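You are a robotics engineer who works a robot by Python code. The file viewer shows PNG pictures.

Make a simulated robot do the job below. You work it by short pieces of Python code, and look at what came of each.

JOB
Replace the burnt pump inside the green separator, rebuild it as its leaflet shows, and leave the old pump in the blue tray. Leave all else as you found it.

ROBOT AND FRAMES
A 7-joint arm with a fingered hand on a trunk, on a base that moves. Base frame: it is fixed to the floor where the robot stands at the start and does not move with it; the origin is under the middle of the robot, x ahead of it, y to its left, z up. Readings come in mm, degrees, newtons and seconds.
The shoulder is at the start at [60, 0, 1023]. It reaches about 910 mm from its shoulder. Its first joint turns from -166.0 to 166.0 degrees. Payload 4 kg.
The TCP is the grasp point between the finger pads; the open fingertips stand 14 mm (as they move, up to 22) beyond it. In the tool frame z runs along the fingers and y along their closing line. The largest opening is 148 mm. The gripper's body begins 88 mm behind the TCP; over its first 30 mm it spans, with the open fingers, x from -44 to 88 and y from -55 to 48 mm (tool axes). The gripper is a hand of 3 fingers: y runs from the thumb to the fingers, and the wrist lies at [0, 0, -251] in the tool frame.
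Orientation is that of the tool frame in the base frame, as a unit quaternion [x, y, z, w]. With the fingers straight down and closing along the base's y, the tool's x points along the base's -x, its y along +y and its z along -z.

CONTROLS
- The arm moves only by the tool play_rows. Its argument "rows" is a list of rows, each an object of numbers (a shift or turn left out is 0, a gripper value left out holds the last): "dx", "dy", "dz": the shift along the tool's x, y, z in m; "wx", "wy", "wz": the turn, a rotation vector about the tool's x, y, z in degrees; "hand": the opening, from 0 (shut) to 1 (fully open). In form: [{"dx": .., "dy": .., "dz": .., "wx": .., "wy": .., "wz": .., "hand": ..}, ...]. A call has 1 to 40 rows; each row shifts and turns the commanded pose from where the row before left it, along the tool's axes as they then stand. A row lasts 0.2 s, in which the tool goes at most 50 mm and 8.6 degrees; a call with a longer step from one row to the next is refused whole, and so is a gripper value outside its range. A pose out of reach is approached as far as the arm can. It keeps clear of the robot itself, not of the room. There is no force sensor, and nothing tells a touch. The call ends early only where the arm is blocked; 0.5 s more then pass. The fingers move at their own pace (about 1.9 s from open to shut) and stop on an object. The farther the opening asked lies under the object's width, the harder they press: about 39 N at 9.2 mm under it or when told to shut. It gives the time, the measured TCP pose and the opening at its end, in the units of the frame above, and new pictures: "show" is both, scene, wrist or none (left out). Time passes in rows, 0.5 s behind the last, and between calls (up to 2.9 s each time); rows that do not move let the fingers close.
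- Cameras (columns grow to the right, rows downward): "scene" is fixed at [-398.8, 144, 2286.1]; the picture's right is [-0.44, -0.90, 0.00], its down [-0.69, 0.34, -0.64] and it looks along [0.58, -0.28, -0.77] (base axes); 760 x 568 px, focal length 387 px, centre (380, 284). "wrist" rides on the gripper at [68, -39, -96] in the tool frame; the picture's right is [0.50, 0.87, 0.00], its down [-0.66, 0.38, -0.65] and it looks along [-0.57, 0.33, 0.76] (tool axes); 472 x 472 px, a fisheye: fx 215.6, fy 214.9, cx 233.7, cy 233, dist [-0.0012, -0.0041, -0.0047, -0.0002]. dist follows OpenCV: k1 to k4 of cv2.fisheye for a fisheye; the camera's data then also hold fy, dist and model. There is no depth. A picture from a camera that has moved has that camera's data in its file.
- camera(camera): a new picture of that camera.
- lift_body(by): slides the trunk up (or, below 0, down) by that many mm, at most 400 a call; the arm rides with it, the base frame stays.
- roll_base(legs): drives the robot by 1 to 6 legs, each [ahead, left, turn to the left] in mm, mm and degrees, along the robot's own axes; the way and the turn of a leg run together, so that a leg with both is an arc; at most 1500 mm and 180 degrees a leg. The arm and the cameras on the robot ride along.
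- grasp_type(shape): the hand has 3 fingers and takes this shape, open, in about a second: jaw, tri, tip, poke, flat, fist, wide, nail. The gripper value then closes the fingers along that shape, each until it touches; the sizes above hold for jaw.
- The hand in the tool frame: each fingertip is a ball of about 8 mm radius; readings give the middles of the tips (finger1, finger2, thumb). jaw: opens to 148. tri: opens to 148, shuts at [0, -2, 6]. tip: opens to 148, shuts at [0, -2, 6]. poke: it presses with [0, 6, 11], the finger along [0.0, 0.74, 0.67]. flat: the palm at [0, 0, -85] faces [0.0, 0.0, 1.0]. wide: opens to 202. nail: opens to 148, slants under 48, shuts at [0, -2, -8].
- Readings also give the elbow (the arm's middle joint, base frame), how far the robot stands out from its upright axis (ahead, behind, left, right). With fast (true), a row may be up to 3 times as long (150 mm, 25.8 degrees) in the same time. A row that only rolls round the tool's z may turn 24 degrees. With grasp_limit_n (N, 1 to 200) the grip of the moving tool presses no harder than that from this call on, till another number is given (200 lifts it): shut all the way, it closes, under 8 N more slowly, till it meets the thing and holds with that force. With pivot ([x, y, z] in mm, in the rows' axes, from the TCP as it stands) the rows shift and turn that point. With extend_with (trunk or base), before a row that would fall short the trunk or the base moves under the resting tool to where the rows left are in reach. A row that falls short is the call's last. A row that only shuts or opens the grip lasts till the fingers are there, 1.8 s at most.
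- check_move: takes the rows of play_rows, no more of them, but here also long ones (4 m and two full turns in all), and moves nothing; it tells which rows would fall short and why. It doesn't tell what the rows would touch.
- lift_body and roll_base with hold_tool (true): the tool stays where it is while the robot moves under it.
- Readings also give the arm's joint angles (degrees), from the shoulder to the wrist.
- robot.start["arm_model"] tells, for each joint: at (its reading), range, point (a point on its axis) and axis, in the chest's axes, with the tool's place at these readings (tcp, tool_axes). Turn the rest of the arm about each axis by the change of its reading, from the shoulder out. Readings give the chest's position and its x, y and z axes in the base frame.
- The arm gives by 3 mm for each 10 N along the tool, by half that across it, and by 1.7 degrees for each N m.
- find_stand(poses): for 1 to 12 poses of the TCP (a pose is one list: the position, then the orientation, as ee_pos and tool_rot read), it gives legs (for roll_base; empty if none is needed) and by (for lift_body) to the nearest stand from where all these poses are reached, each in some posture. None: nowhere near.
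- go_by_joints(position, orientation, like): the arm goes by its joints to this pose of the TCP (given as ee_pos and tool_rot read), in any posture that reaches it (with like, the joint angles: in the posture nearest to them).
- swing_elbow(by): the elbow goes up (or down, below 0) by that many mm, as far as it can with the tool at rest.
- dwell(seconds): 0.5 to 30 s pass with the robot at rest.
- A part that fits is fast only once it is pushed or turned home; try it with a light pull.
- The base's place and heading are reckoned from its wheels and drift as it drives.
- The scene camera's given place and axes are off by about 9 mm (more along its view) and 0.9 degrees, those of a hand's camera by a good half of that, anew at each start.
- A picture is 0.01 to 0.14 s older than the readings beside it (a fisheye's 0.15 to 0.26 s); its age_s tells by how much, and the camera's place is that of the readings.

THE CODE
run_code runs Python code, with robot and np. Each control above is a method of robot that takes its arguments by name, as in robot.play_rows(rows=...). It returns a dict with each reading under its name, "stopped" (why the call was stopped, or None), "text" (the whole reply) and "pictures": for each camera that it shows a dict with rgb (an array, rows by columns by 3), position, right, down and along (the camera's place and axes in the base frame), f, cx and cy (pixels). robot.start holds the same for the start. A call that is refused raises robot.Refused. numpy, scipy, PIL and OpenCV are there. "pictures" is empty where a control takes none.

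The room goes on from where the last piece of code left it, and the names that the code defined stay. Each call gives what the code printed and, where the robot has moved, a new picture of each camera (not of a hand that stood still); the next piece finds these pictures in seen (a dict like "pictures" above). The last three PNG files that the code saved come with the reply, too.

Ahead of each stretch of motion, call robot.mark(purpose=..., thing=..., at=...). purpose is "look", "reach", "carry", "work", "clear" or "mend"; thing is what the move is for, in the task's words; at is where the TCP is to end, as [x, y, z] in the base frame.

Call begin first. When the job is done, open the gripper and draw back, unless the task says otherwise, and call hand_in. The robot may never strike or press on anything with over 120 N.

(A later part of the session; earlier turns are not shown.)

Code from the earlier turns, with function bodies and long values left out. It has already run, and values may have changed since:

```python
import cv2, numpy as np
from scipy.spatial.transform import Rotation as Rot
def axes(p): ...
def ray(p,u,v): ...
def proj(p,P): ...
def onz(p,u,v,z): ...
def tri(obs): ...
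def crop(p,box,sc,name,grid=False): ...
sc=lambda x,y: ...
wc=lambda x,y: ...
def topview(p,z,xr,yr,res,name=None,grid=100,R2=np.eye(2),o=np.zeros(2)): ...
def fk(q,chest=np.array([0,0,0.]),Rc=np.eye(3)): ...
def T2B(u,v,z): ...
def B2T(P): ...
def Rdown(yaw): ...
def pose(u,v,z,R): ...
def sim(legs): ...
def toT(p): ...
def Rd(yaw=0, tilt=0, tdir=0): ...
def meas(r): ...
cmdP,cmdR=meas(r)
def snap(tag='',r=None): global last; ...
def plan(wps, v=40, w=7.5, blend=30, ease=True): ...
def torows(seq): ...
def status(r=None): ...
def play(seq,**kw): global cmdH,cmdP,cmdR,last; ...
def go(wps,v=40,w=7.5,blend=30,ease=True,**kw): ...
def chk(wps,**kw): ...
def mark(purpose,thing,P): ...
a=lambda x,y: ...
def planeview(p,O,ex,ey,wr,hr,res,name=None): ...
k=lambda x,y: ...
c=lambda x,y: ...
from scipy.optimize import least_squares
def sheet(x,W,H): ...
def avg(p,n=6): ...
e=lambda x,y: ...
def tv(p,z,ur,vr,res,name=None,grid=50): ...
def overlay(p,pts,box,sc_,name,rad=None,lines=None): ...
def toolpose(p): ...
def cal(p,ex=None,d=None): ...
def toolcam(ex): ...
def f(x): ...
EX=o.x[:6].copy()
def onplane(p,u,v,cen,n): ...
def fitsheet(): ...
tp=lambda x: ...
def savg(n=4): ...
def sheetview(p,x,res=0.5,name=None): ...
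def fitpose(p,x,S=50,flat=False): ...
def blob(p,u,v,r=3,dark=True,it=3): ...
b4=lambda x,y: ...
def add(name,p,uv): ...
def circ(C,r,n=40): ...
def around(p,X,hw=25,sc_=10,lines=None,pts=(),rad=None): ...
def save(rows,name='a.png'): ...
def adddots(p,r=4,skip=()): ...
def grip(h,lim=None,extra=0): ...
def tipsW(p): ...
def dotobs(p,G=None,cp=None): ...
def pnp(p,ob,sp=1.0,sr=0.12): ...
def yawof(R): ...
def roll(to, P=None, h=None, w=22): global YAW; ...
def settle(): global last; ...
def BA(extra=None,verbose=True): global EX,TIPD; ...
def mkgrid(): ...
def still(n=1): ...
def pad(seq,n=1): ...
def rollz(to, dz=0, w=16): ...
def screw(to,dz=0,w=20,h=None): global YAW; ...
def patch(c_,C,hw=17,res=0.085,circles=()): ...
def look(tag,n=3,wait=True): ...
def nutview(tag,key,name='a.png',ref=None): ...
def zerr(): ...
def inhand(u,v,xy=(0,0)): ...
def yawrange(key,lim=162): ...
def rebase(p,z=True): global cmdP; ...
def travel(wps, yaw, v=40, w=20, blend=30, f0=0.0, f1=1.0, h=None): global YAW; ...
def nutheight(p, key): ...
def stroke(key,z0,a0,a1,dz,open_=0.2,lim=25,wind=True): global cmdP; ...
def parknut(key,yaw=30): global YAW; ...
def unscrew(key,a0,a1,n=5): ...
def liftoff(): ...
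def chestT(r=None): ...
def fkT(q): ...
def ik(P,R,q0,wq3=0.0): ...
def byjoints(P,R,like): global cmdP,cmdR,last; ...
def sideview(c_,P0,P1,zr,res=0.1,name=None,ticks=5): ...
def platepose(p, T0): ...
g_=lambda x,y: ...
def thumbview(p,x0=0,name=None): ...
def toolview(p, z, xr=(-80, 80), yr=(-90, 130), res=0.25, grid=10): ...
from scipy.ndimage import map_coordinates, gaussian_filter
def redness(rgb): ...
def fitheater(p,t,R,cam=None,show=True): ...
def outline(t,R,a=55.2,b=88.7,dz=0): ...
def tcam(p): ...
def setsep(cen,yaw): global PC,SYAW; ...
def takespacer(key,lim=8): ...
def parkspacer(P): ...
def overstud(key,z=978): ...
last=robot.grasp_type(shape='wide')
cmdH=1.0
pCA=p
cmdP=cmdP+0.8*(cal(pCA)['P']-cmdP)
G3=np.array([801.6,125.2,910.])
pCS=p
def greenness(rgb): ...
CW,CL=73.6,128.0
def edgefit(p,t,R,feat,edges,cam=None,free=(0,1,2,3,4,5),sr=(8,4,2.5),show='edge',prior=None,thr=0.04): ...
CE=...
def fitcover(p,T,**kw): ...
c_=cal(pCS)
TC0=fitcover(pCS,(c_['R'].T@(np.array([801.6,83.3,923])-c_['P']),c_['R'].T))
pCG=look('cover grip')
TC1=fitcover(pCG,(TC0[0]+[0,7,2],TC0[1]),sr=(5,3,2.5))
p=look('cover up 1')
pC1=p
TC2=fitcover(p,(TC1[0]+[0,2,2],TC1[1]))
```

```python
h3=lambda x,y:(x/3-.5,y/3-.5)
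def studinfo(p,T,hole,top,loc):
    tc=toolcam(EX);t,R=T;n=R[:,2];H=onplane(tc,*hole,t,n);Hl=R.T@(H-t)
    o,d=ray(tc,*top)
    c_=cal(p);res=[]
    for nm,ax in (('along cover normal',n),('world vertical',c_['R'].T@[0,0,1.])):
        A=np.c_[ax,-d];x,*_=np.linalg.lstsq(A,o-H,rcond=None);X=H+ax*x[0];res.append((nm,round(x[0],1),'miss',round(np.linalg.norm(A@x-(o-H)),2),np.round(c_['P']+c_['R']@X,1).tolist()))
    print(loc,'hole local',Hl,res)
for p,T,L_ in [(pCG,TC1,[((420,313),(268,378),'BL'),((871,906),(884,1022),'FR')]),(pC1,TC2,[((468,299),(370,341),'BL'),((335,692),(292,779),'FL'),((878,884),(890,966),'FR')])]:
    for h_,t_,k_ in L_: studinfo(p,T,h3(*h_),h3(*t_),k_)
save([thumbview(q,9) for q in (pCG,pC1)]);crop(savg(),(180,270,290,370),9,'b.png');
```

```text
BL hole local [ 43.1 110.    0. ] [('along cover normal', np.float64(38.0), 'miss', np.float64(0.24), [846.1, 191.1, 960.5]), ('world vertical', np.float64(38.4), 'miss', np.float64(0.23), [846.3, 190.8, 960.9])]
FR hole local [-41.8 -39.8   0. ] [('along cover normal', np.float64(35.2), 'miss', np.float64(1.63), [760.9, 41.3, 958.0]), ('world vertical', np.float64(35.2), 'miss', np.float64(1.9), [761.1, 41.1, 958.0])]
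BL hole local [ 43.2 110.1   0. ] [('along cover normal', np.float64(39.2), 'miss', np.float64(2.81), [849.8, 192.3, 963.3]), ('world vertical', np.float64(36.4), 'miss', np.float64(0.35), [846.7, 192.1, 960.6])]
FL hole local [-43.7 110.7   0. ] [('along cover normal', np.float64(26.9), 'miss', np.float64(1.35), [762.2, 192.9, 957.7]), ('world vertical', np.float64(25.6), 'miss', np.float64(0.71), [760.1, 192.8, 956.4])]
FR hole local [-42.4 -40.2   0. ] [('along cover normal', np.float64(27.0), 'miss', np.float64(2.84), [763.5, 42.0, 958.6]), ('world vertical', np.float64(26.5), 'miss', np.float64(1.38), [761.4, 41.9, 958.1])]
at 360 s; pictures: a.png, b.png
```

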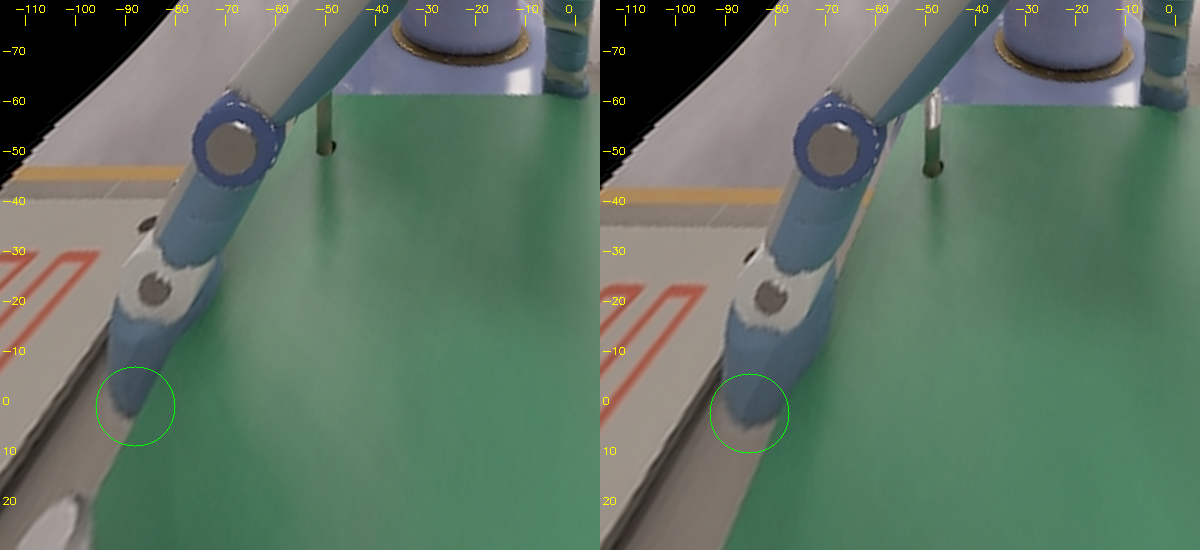

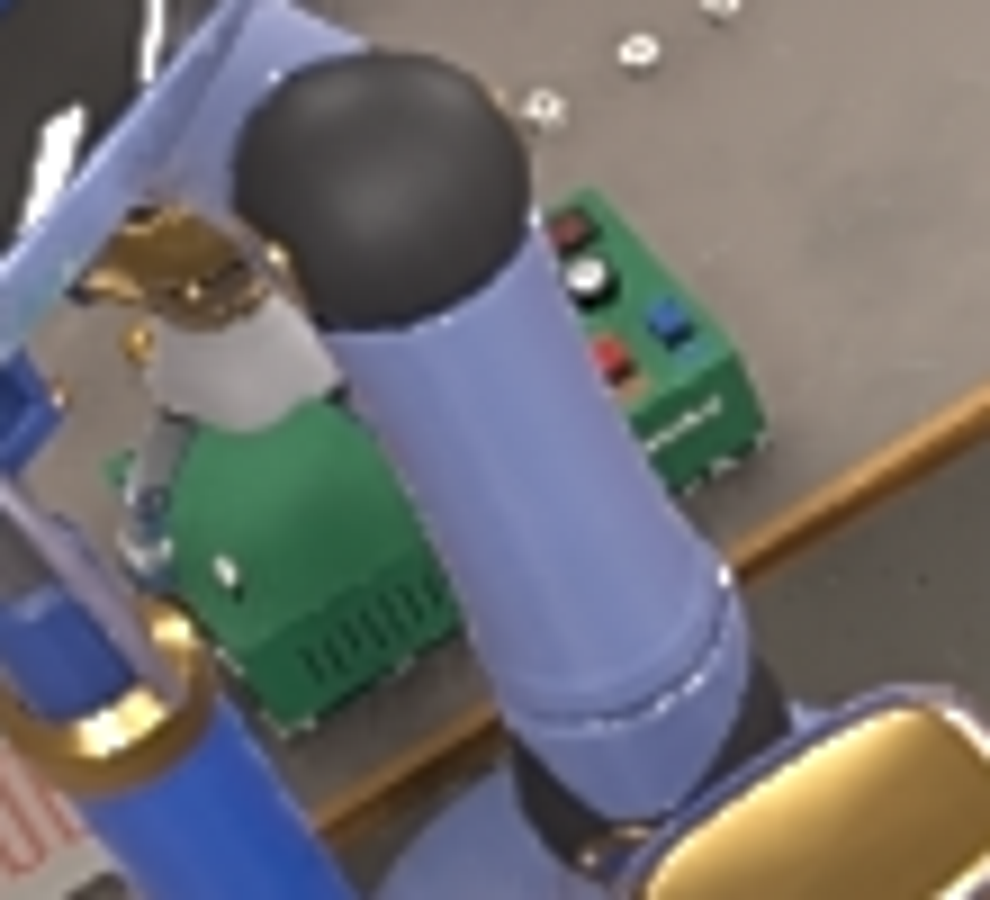

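```python
mark('mend','cover',[801.6,130,912])
P0_=cmdP.copy()
play([(P0_+[0,0,-dz],cmdR,h) for dz,h in [(2,0),(4,0),(6,0.76),(9,0.79),(12,0.82),(14,0.86),(16,0.9),(16,0.92)]])
p=look('cover down');c_=cal(p);print(last['fingertips'],c_['P']-cmdP)
TC3=fitcover(p,(c_['R'].T@(np.array([802.5,82,922.3])-c_['P']),c_['R'].T));print('world',c_['P']+c_['R']@TC3[0])
overlay(tcam(p),[],(0,0,472,400),2.5,'a.png',lines=[outline(*TC3,CW,CL)]);pCD=p
```

```text
t 362.1 P [801.9 131.2 911. ] err [ 0.3  1.  -1. ] rot err [-0.1, 0.13, 0.04] w 187.2 q [-52.3, 1.3, -47.5, 132.4, 1.4, 46.8, 93.7] chestz 1021.6 stopped None
[[87.2, 49.5, -7.0], [-86.5, 50.6, -6.3], [0.1, -101.0, -7.8]] [-0.1  0.8 -0.6]
cover 155 [0.73, 48.85, -9.99] [-0.3, 0.08, 0.18] med 0.11
world [802.3  82.2 921.4]
at 363 s; pictures: scene, wrist, a.png
```

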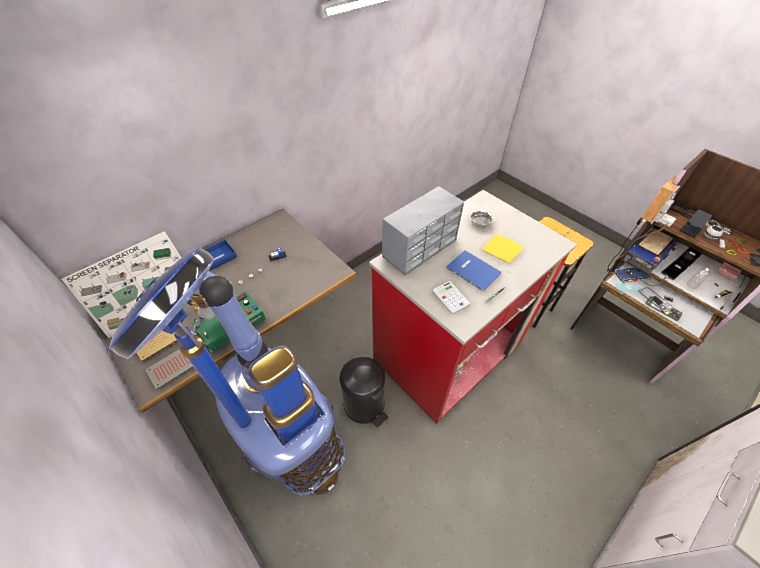

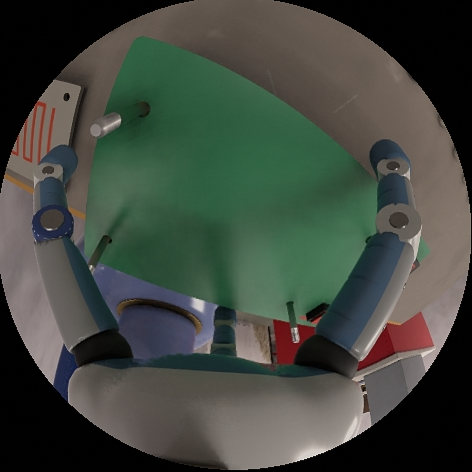

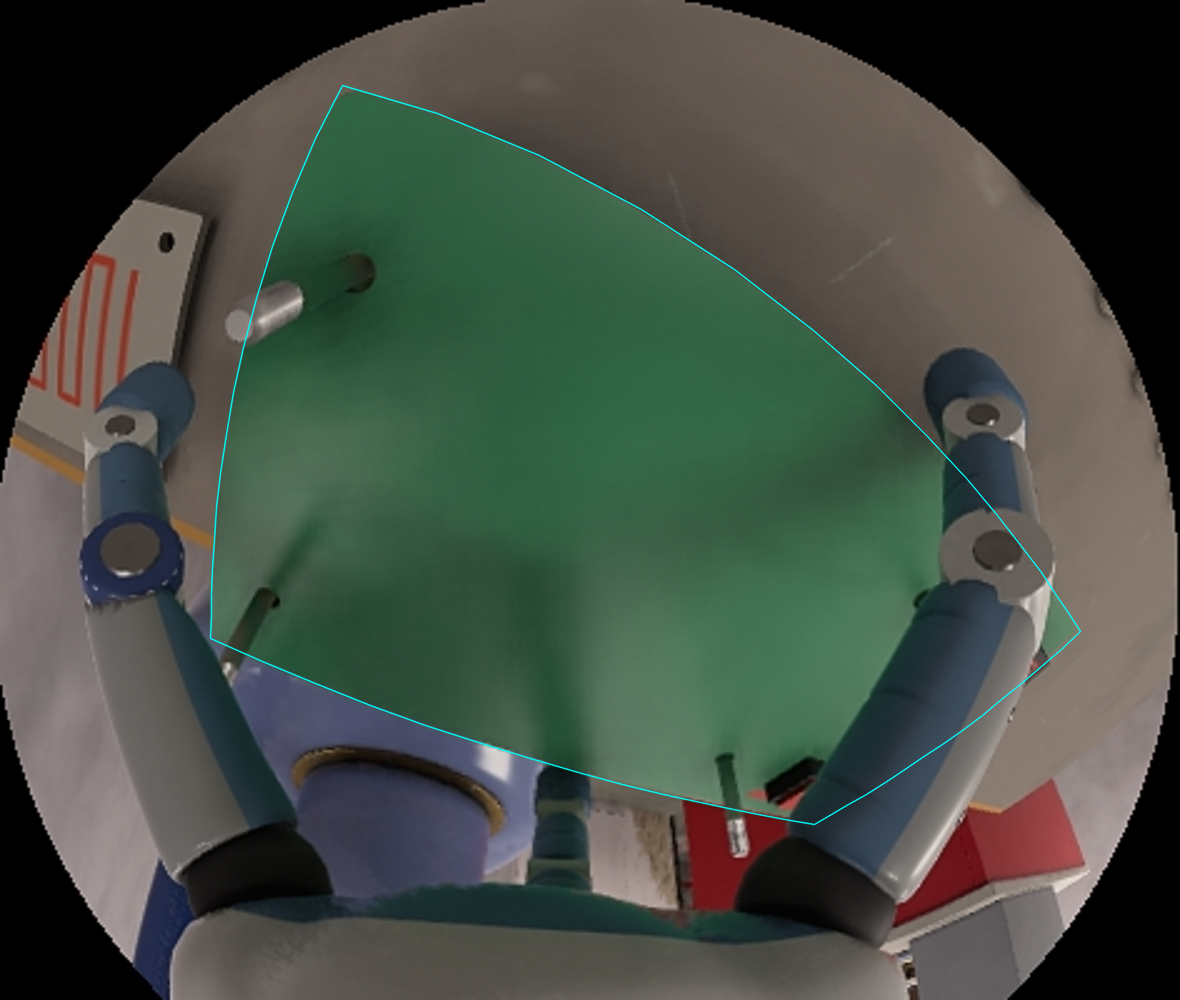

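```python
mark('reach','cover',cmdP+[0,0,-4])
P0_=cmdP+[0,0,-4]
play([(P0_,cmdR,0.9),(P0_,cmdR,0.78)],grasp_limit_n=200)
p=look('cover grip2');pCG2=p;TC4=fitcover(p,(TC3[0]+[0,0,-2],TC3[1]));t=np.array(last['fingertips']);print(t.tolist(),np.hypot(t[:,0],t[:,1]),last['gripper_width'],cal(p)['P']-cmdP)
```

```text
t 364.1 P [802.6 132.5 910.2] err [1.  2.3 2.2] rot err [0.23, -0.03, 0.17] w 168.9 q [-52.3, 1.6, -47.4, 132.5, 2.1, 46.3, 93.2] chestz 1021.3 stopped None
cover 144 [0.72, 51.67, -11.77] [-0.74, -0.16, 0.1] med 0.12
[[80.4, 37.9, -1.0], [-79.7, 37.3, -1.4], [-0.4, -83.5, 2.2]] [88.9 88.  83.5] 159.2 [1.1 2.6 2.2]
at 365 s; pictures: scene, wrist
```

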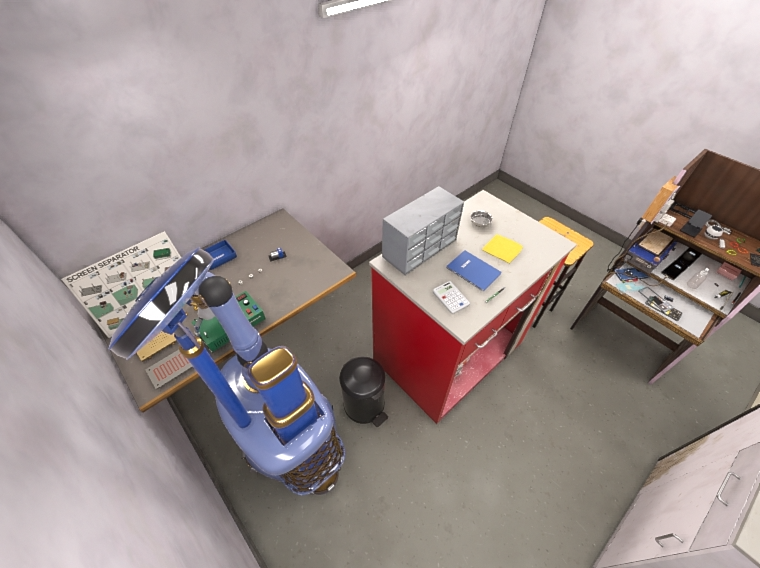

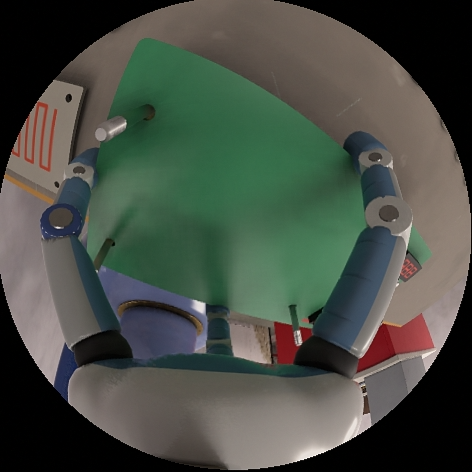

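```python
mark('carry','cover',cmdP+[0.5,3,12])
go([(cmdP+[0.5,3,4],),(cmdP+[0.5,3,12],)],v=4,blend=2);print(last['fingertips'])
p=look('cover up 2');pC2=p;TC5=fitcover(p,(TC4[0]+[0,2,2],TC4[1]));print(last['fingertips'],last['gripper_width'],cal(p)['P']-cmdP)
overlay(tcam(p),[],(0,0,472,400),2.5,'a.png',lines=[outline(*TC5,CW,CL)]);
```

```text
t 366.1 P [802.5 135.8 917.7] err [ 0.4  2.6 -2.3] rot err [0.23, -0.03, 0.17] w 157.0 q [-52.7, 0.3, -46.8, 131.9, 0.5, 47.9, 95.4] chestz 1021.2 stopped None
[[79.5, 36.8, -0.1], [-79.1, 37.2, 0.4], [0.0, -81.7, 3.3]]
cover 155 [0.47, 52.57, -2.44] [-0.3, -0.07, 0.14] med 0.11
[[81.0, 45.3, -1.4], [-82.1, 44.5, -1.0], [0.2, -93.8, -2.2]] 171.6 [0.6 0.1 0.6]
at 367 s; pictures: scene, wrist, a.png
```

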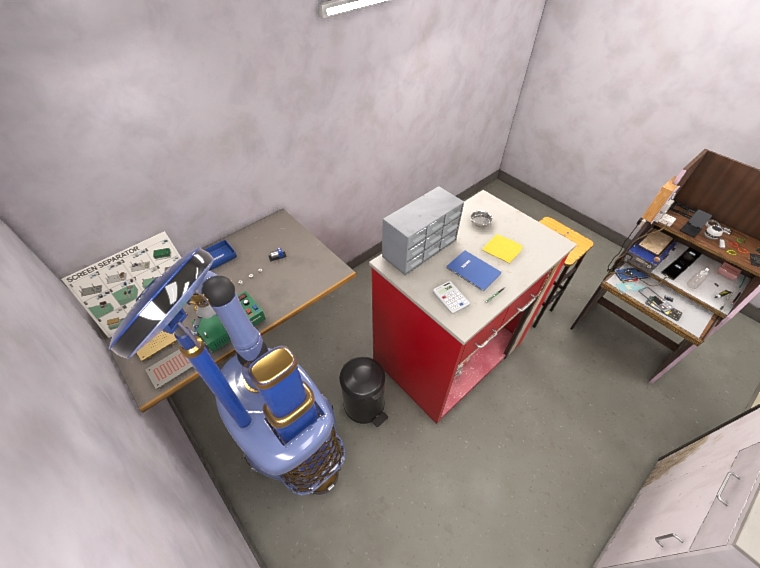

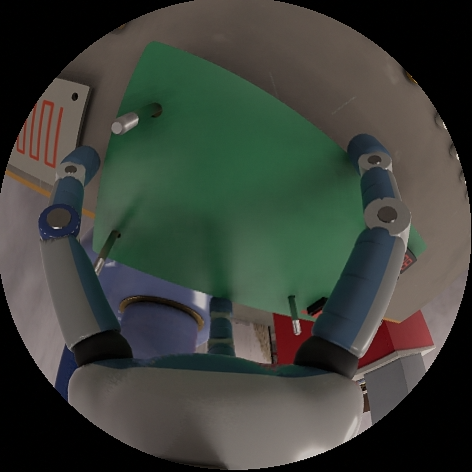

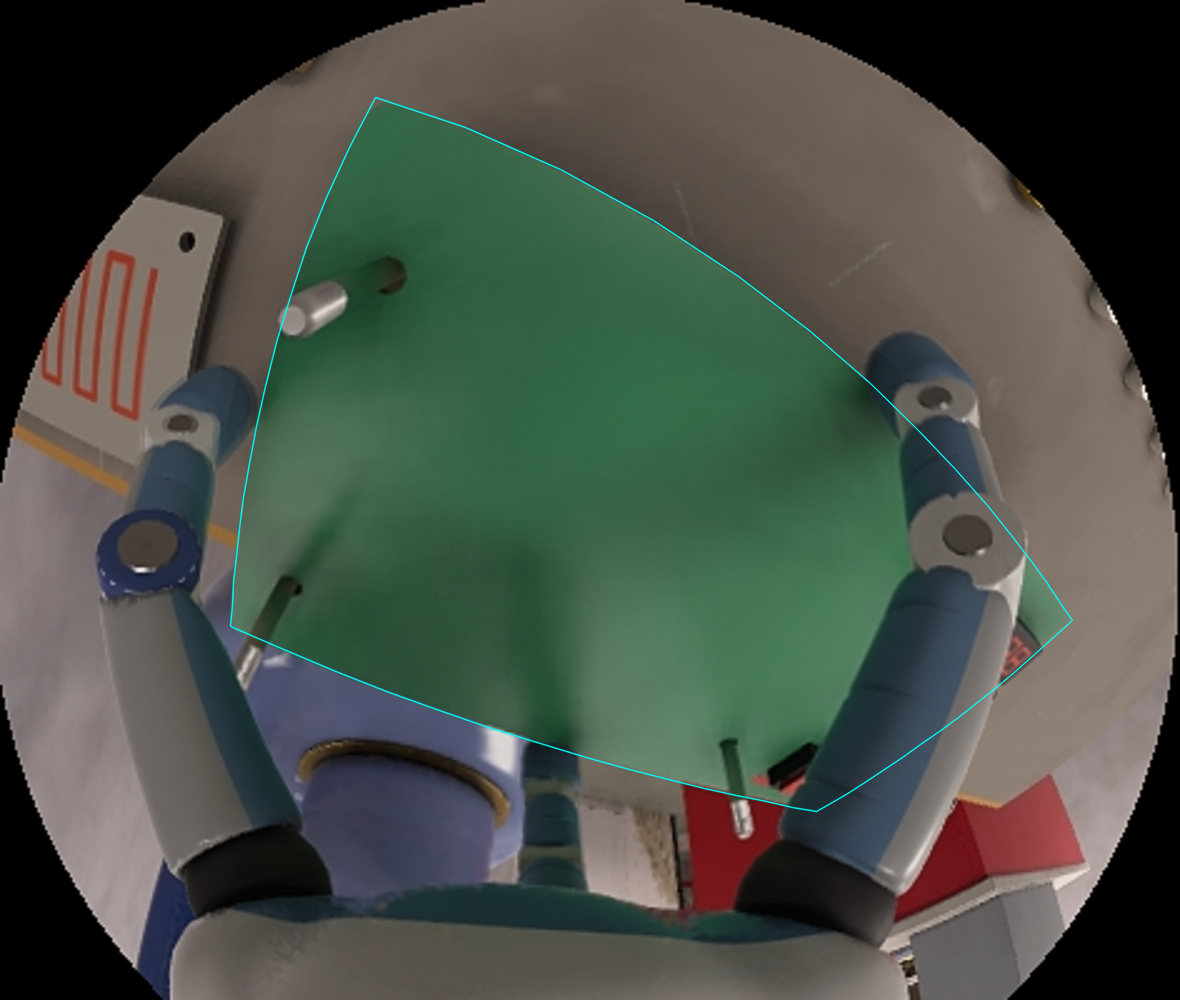

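```python
p=look('cover state');TC6=fitcover(p,TC5);print(last['fingertips'],last['gripper_width'],cal(p)['P']-cmdP,last['time_s'])
print(last['text'])
overlay(tcam(p),[],(0,0,472,400),2.5,'a.png',lines=[outline(*TC6,CW,CL)]);
```

```text
cover 156 [0.31, 52.05, -0.73] [-0.03, 0.43, 0.12] med 0.14
[[79.9, 44.3, 0.5], [-81.5, 45.0, 0.6], [-0.2, -87.0, 3.8]] 158.1 [0.6 0.3 2. ] 367.2
time_s: 367.2
ee_pos: [735.9, 345.3, 921.6]
tool_rot: [0.991, 0.137, 0.0, 0.002]
gripper_width: 158.1
shape: wide
fingertips: [[79.9, 44.3, 0.5], [-81.5, 45.0, 0.6], [-0.2, -87.0, 3.8]]
joint angles: [-52.8, 0.0, -46.7, 131.4, -0.4, 48.7, 96.2]
elbow: [486.1, 248.0, 1357.2]
trunk travel left (down, up): [-458.0, 132.0]
robot x, y, heading: [395.1, 220.2, 15.5]
stands out: [455.0, 335.0, 339.0, 313.0]
chest position: [396.5, 219.1, 1021.4]
chest axes: [[0.9632, 0.2688, 0.0002], [-0.2688, 0.9632, -0.0001], [-0.0002, 0.0001, 1.0]]
at 367 s; pictures: scene, wrist, a.png
```

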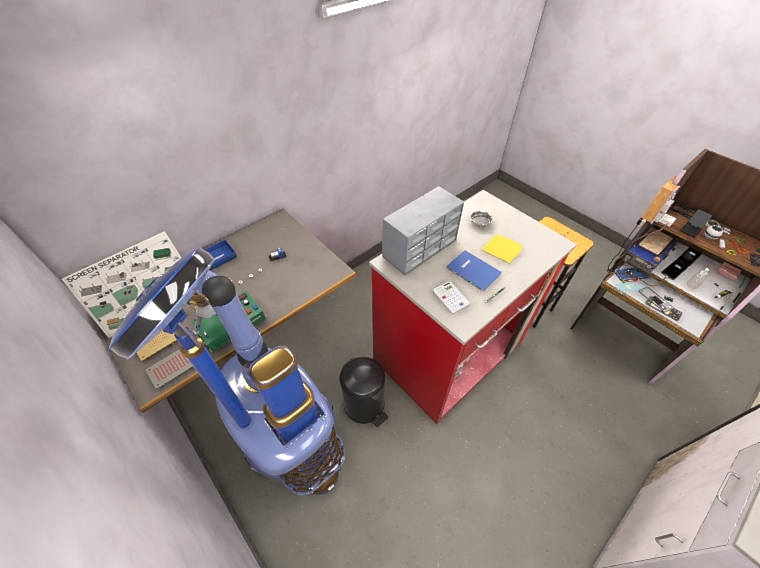

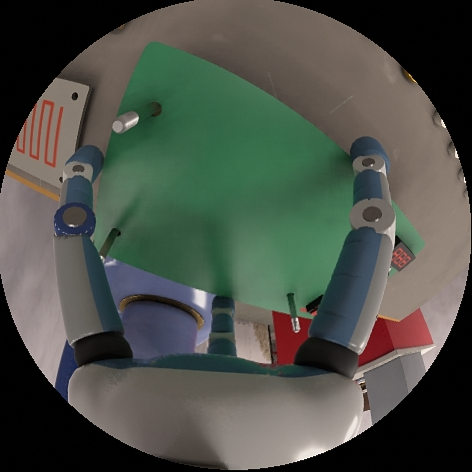

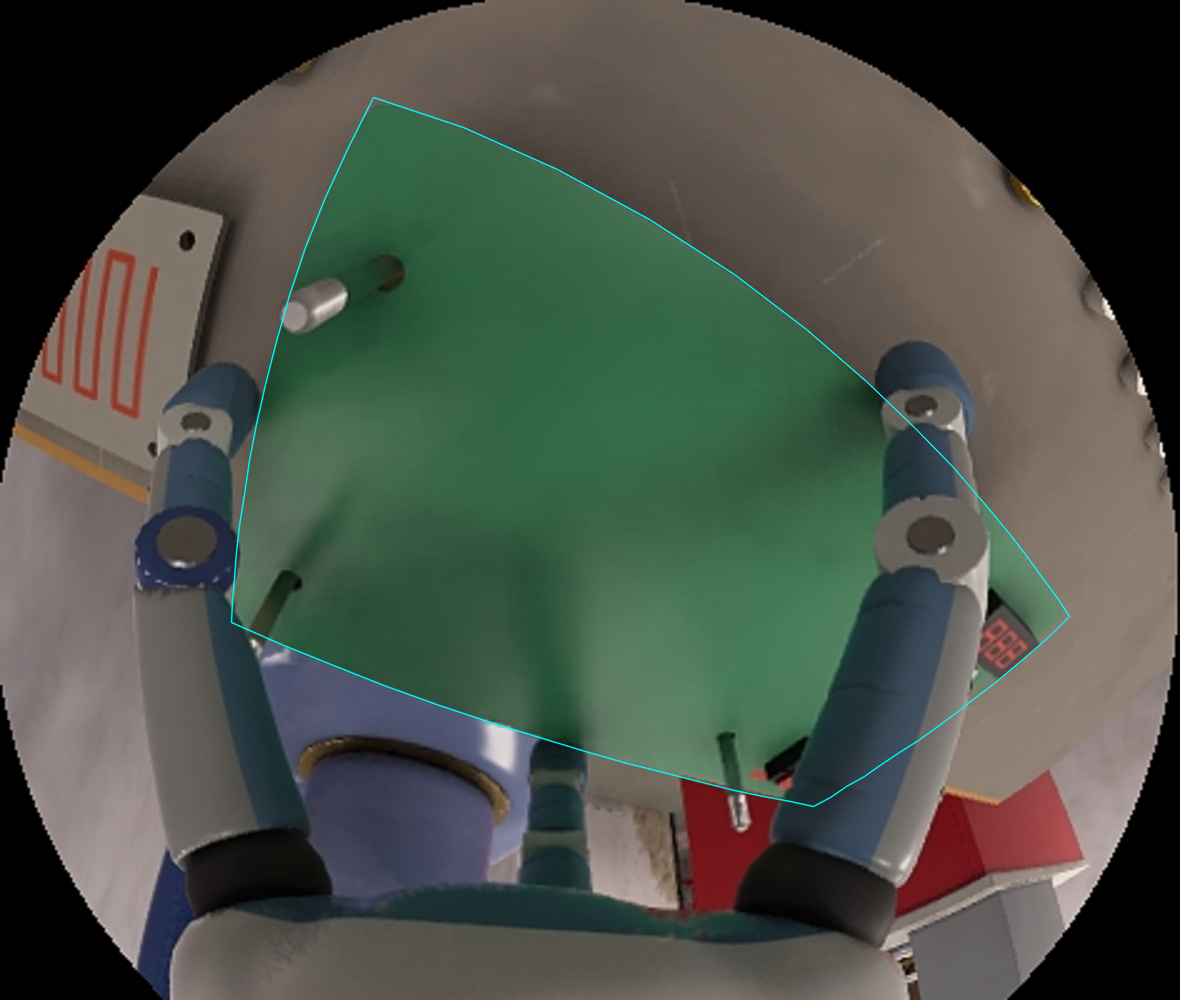

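```python
pC3=p
save([[thumbview(q,9) for q in (pCD,pCG2,pC2)],[thumbview(q,9) for q in (pC3,pCG,pC1)]])
```

```text
at 367 s; pictures: a.png
```

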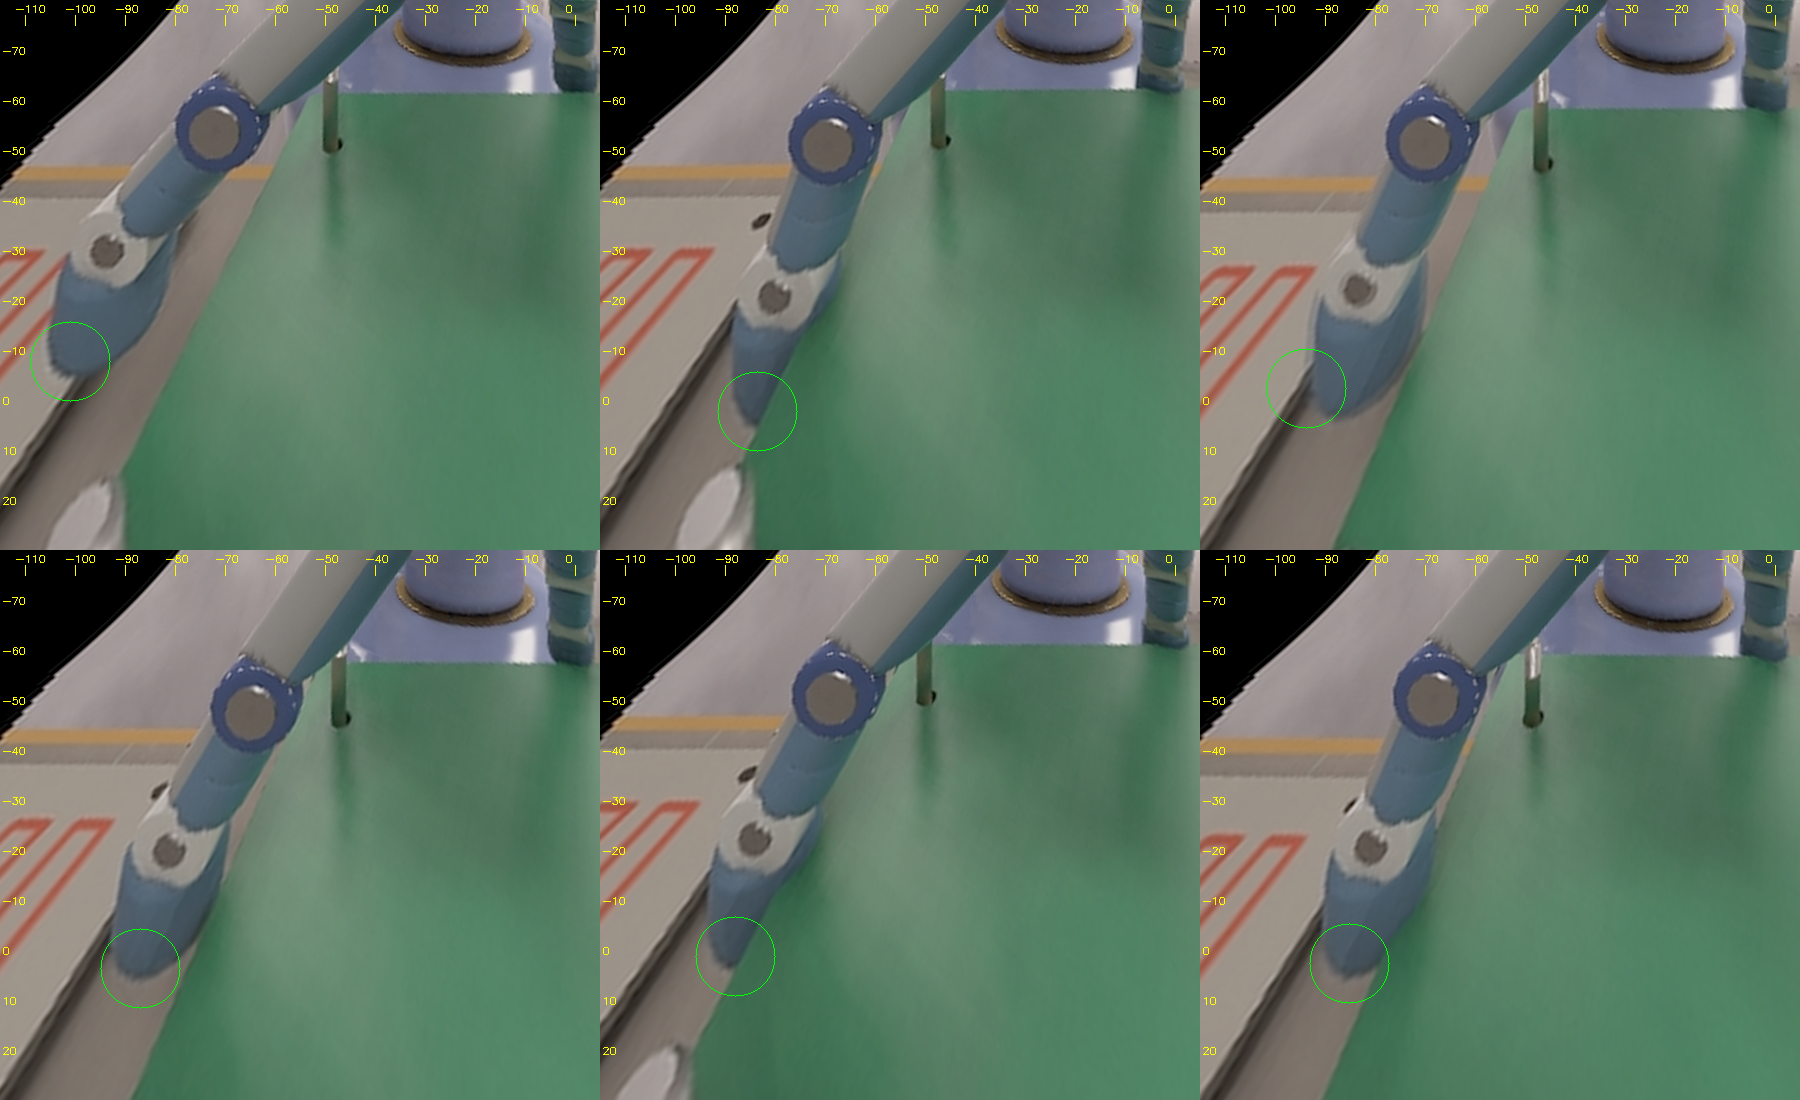

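```python
c_=cal(pC3);CWP=c_['P']+c_['R']@TC6[0];print(CWP)
G4=np.array([CWP[0]-0.6,CWP[1]+128-85.5,CWP[2]-6.0]);print(G4)
cmdP=cmdP+[0.4,0.3,0.5]
mark('mend','cover',G4)
play([(cmdP,cmdR,0.93)]+plan([(G4,None,0.93)],v=6)[:0]+[(cmdP+(G4-cmdP)*x,cmdR,0.93) for x in (.3,.7,1)])
p=look('cover straddle3',2);TC7=fitcover(p,(TC6[0]+[0,-9.5,-5],TC6[1]));print(cal(p)['P']-cmdP)
grip(0,200)
p=look('cover grip3');pCG3=p;TC8=fitcover(p,(TC7[0]+[0,2,2],TC7[1]));t=np.array(last['fingertips']);print(t.tolist(),np.hypot(t[:,0],t[:,1]),last['gripper_width'],cal(p)['P']-cmdP)
```

```text
[803.   81.5 923. ]
[802.4 124.  917. ]
t 369.1 P [801.7 123.8 917.3] err [-0.7 -0.2  0.3] rot err [0.02, 0.11, 0.17] w 188.2 q [-51.5, 0.4, -47.7, 132.1, 0.4, 47.7, 93.3] chestz 1021.4 stopped None
cover 160 [0.85, 42.13, -5.18] [-0.32, -0.0, 0.1] med 0.11
[-0.8  0.1  0.2]
t 371.1 P [801.8 128.3 921.4] err [-0.6  4.3  4.4] rot err [-0.11, 0.02, 0.28] w 165.4 q [-51.9, 0.1, -47.2, 131.8, 0.0, 48.1, 94.4] chestz 1022.7 stopped None
tips [[78.9, 36.8, 1.1], [-80.2, 37.2, 0.5], [0.2, -87.1, 1.6]] r [87.1 88.4 87.1] mid [-0.4 -4.4  1.1]
cover 151 [0.15, 47.6, -2.52] [-0.36, 0.18, 0.22] med 0.12
[[79.2, 37.1, 1.4], [-79.6, 38.2, 0.9], [0.2, -87.1, 1.6]] [87.5 88.3 87.1] 156.2 [-0.6  4.3  3.9]
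at 372 s; pictures: scene, wrist
```

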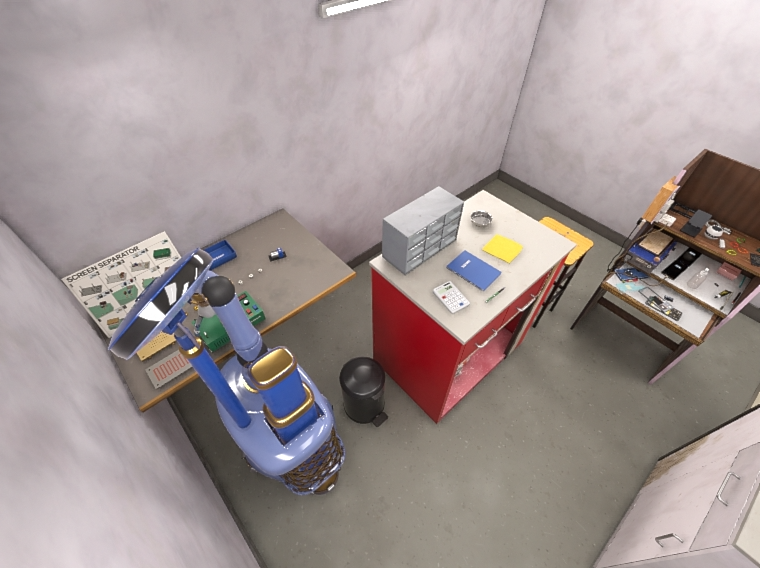

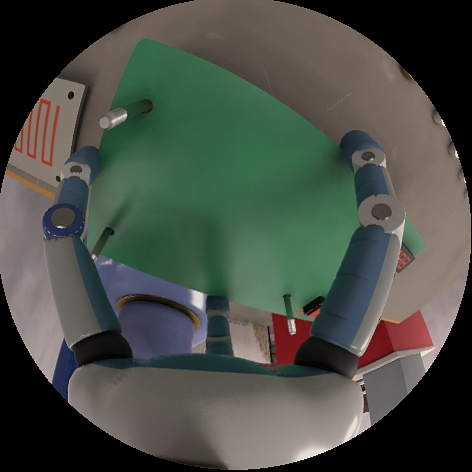

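```python
import inspect
print(cmdP,cmdH)
r=robot.camera(camera='wrist'); r2=robot.camera(camera='scene')
from PIL import Image
Image.fromarray(r['pictures']['wrist']['rgb']).resize((944,944),Image.LANCZOS).save('w.png')
Image.fromarray(r2['pictures']['scene']['rgb']).resize((1520,1136),Image.LANCZOS).save('s.png')
print(r['text'])
```

```text
[802.4 124.  917. ] 0
taken
at 372 s; pictures: w.png, s.png
```

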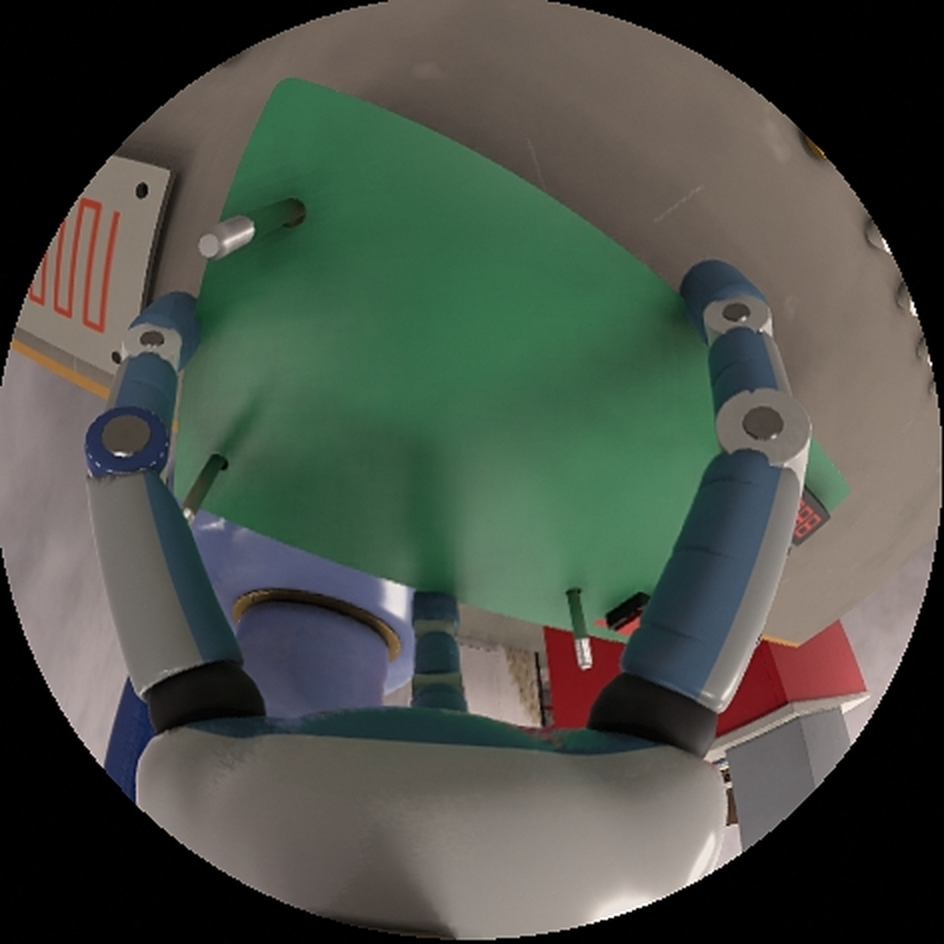

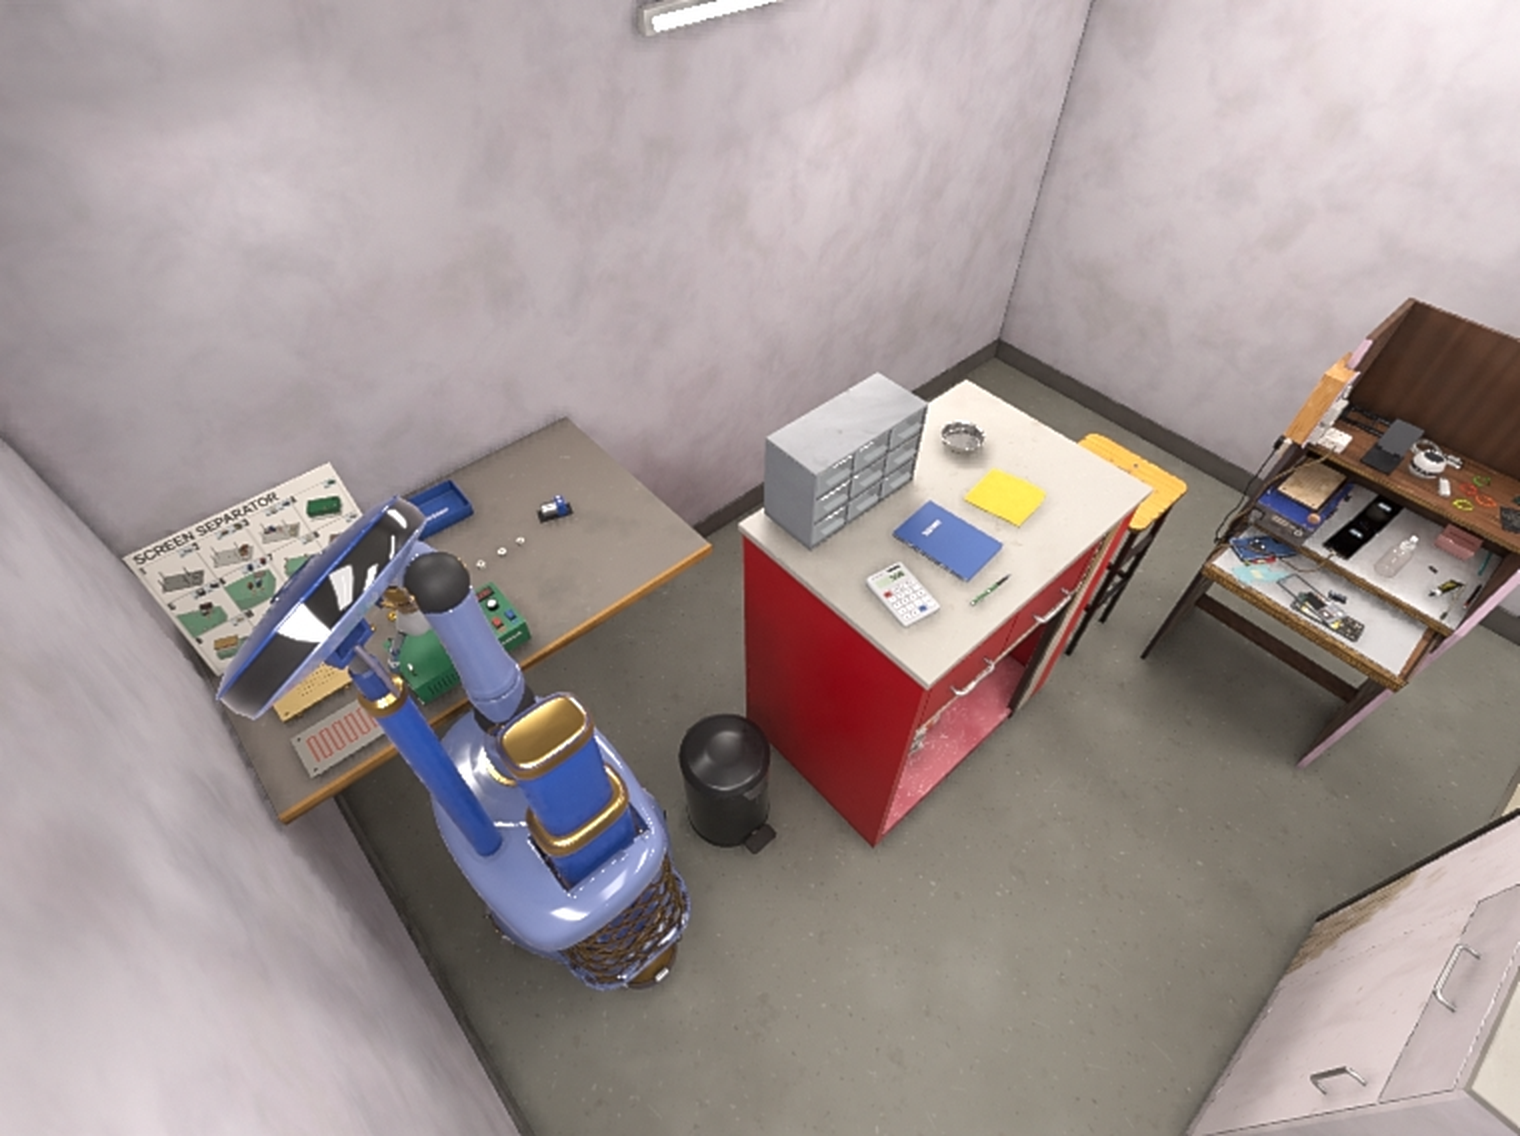

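```python
print(TC8)
mark('carry','cover',(802.4,128,932))
go([((802.4,128,921),),((802.4,128,932),)],v=5,blend=3)
print(last['fingertips'])
p=look('cv9'); 
TC9=fitcover(p,TC8)
print(TC9[0],Rot.from_matrix(TC9[1]@Rd(-180)).as_rotvec(degrees=True)); status(); print(last['fingertips'])
```

```text
(array([ 0.1, 47.6, -2.5]), array([[ 1.,  0., -0.],
       [ 0., -1., -0.],
       [-0.,  0., -1.]]))
t 373.1 P [801.4 130.6 932.4] err [-1.   2.6  0.4] rot err [0.47, 0.05, 0.17] w 131.0 q [-52.1, -2.0, -46.5, 130.5, -1.3, 50.9, 96.3] chestz 1022.5 stopped None
[[71.8, 26.1, 5.8], [-72.0, 27.1, 5.1], [-0.1, -71.8, 6.6]]
cover 61 [1.88, 48.42, 5.5] [-1.15, -10.62, 0.17] med 0.13
[ 1.9 48.4  5.5] [ -1.2 -10.6   0.2]
t 373.6 P [801.5 130.7 932.4] err [-0.9  2.7  0.4] rot err [0.47, 0.05, 0.17] w 130.6 q [-52.1, -2.0, -46.5, 130.5, -1.3, 50.9, 96.3] chestz 1022.6 stopped None
[[71.8, 26.1, 5.8], [-72.6, 28.0, 5.0], [-0.1, -71.8, 6.6]]
at 374 s; pictures: scene, wrist
```

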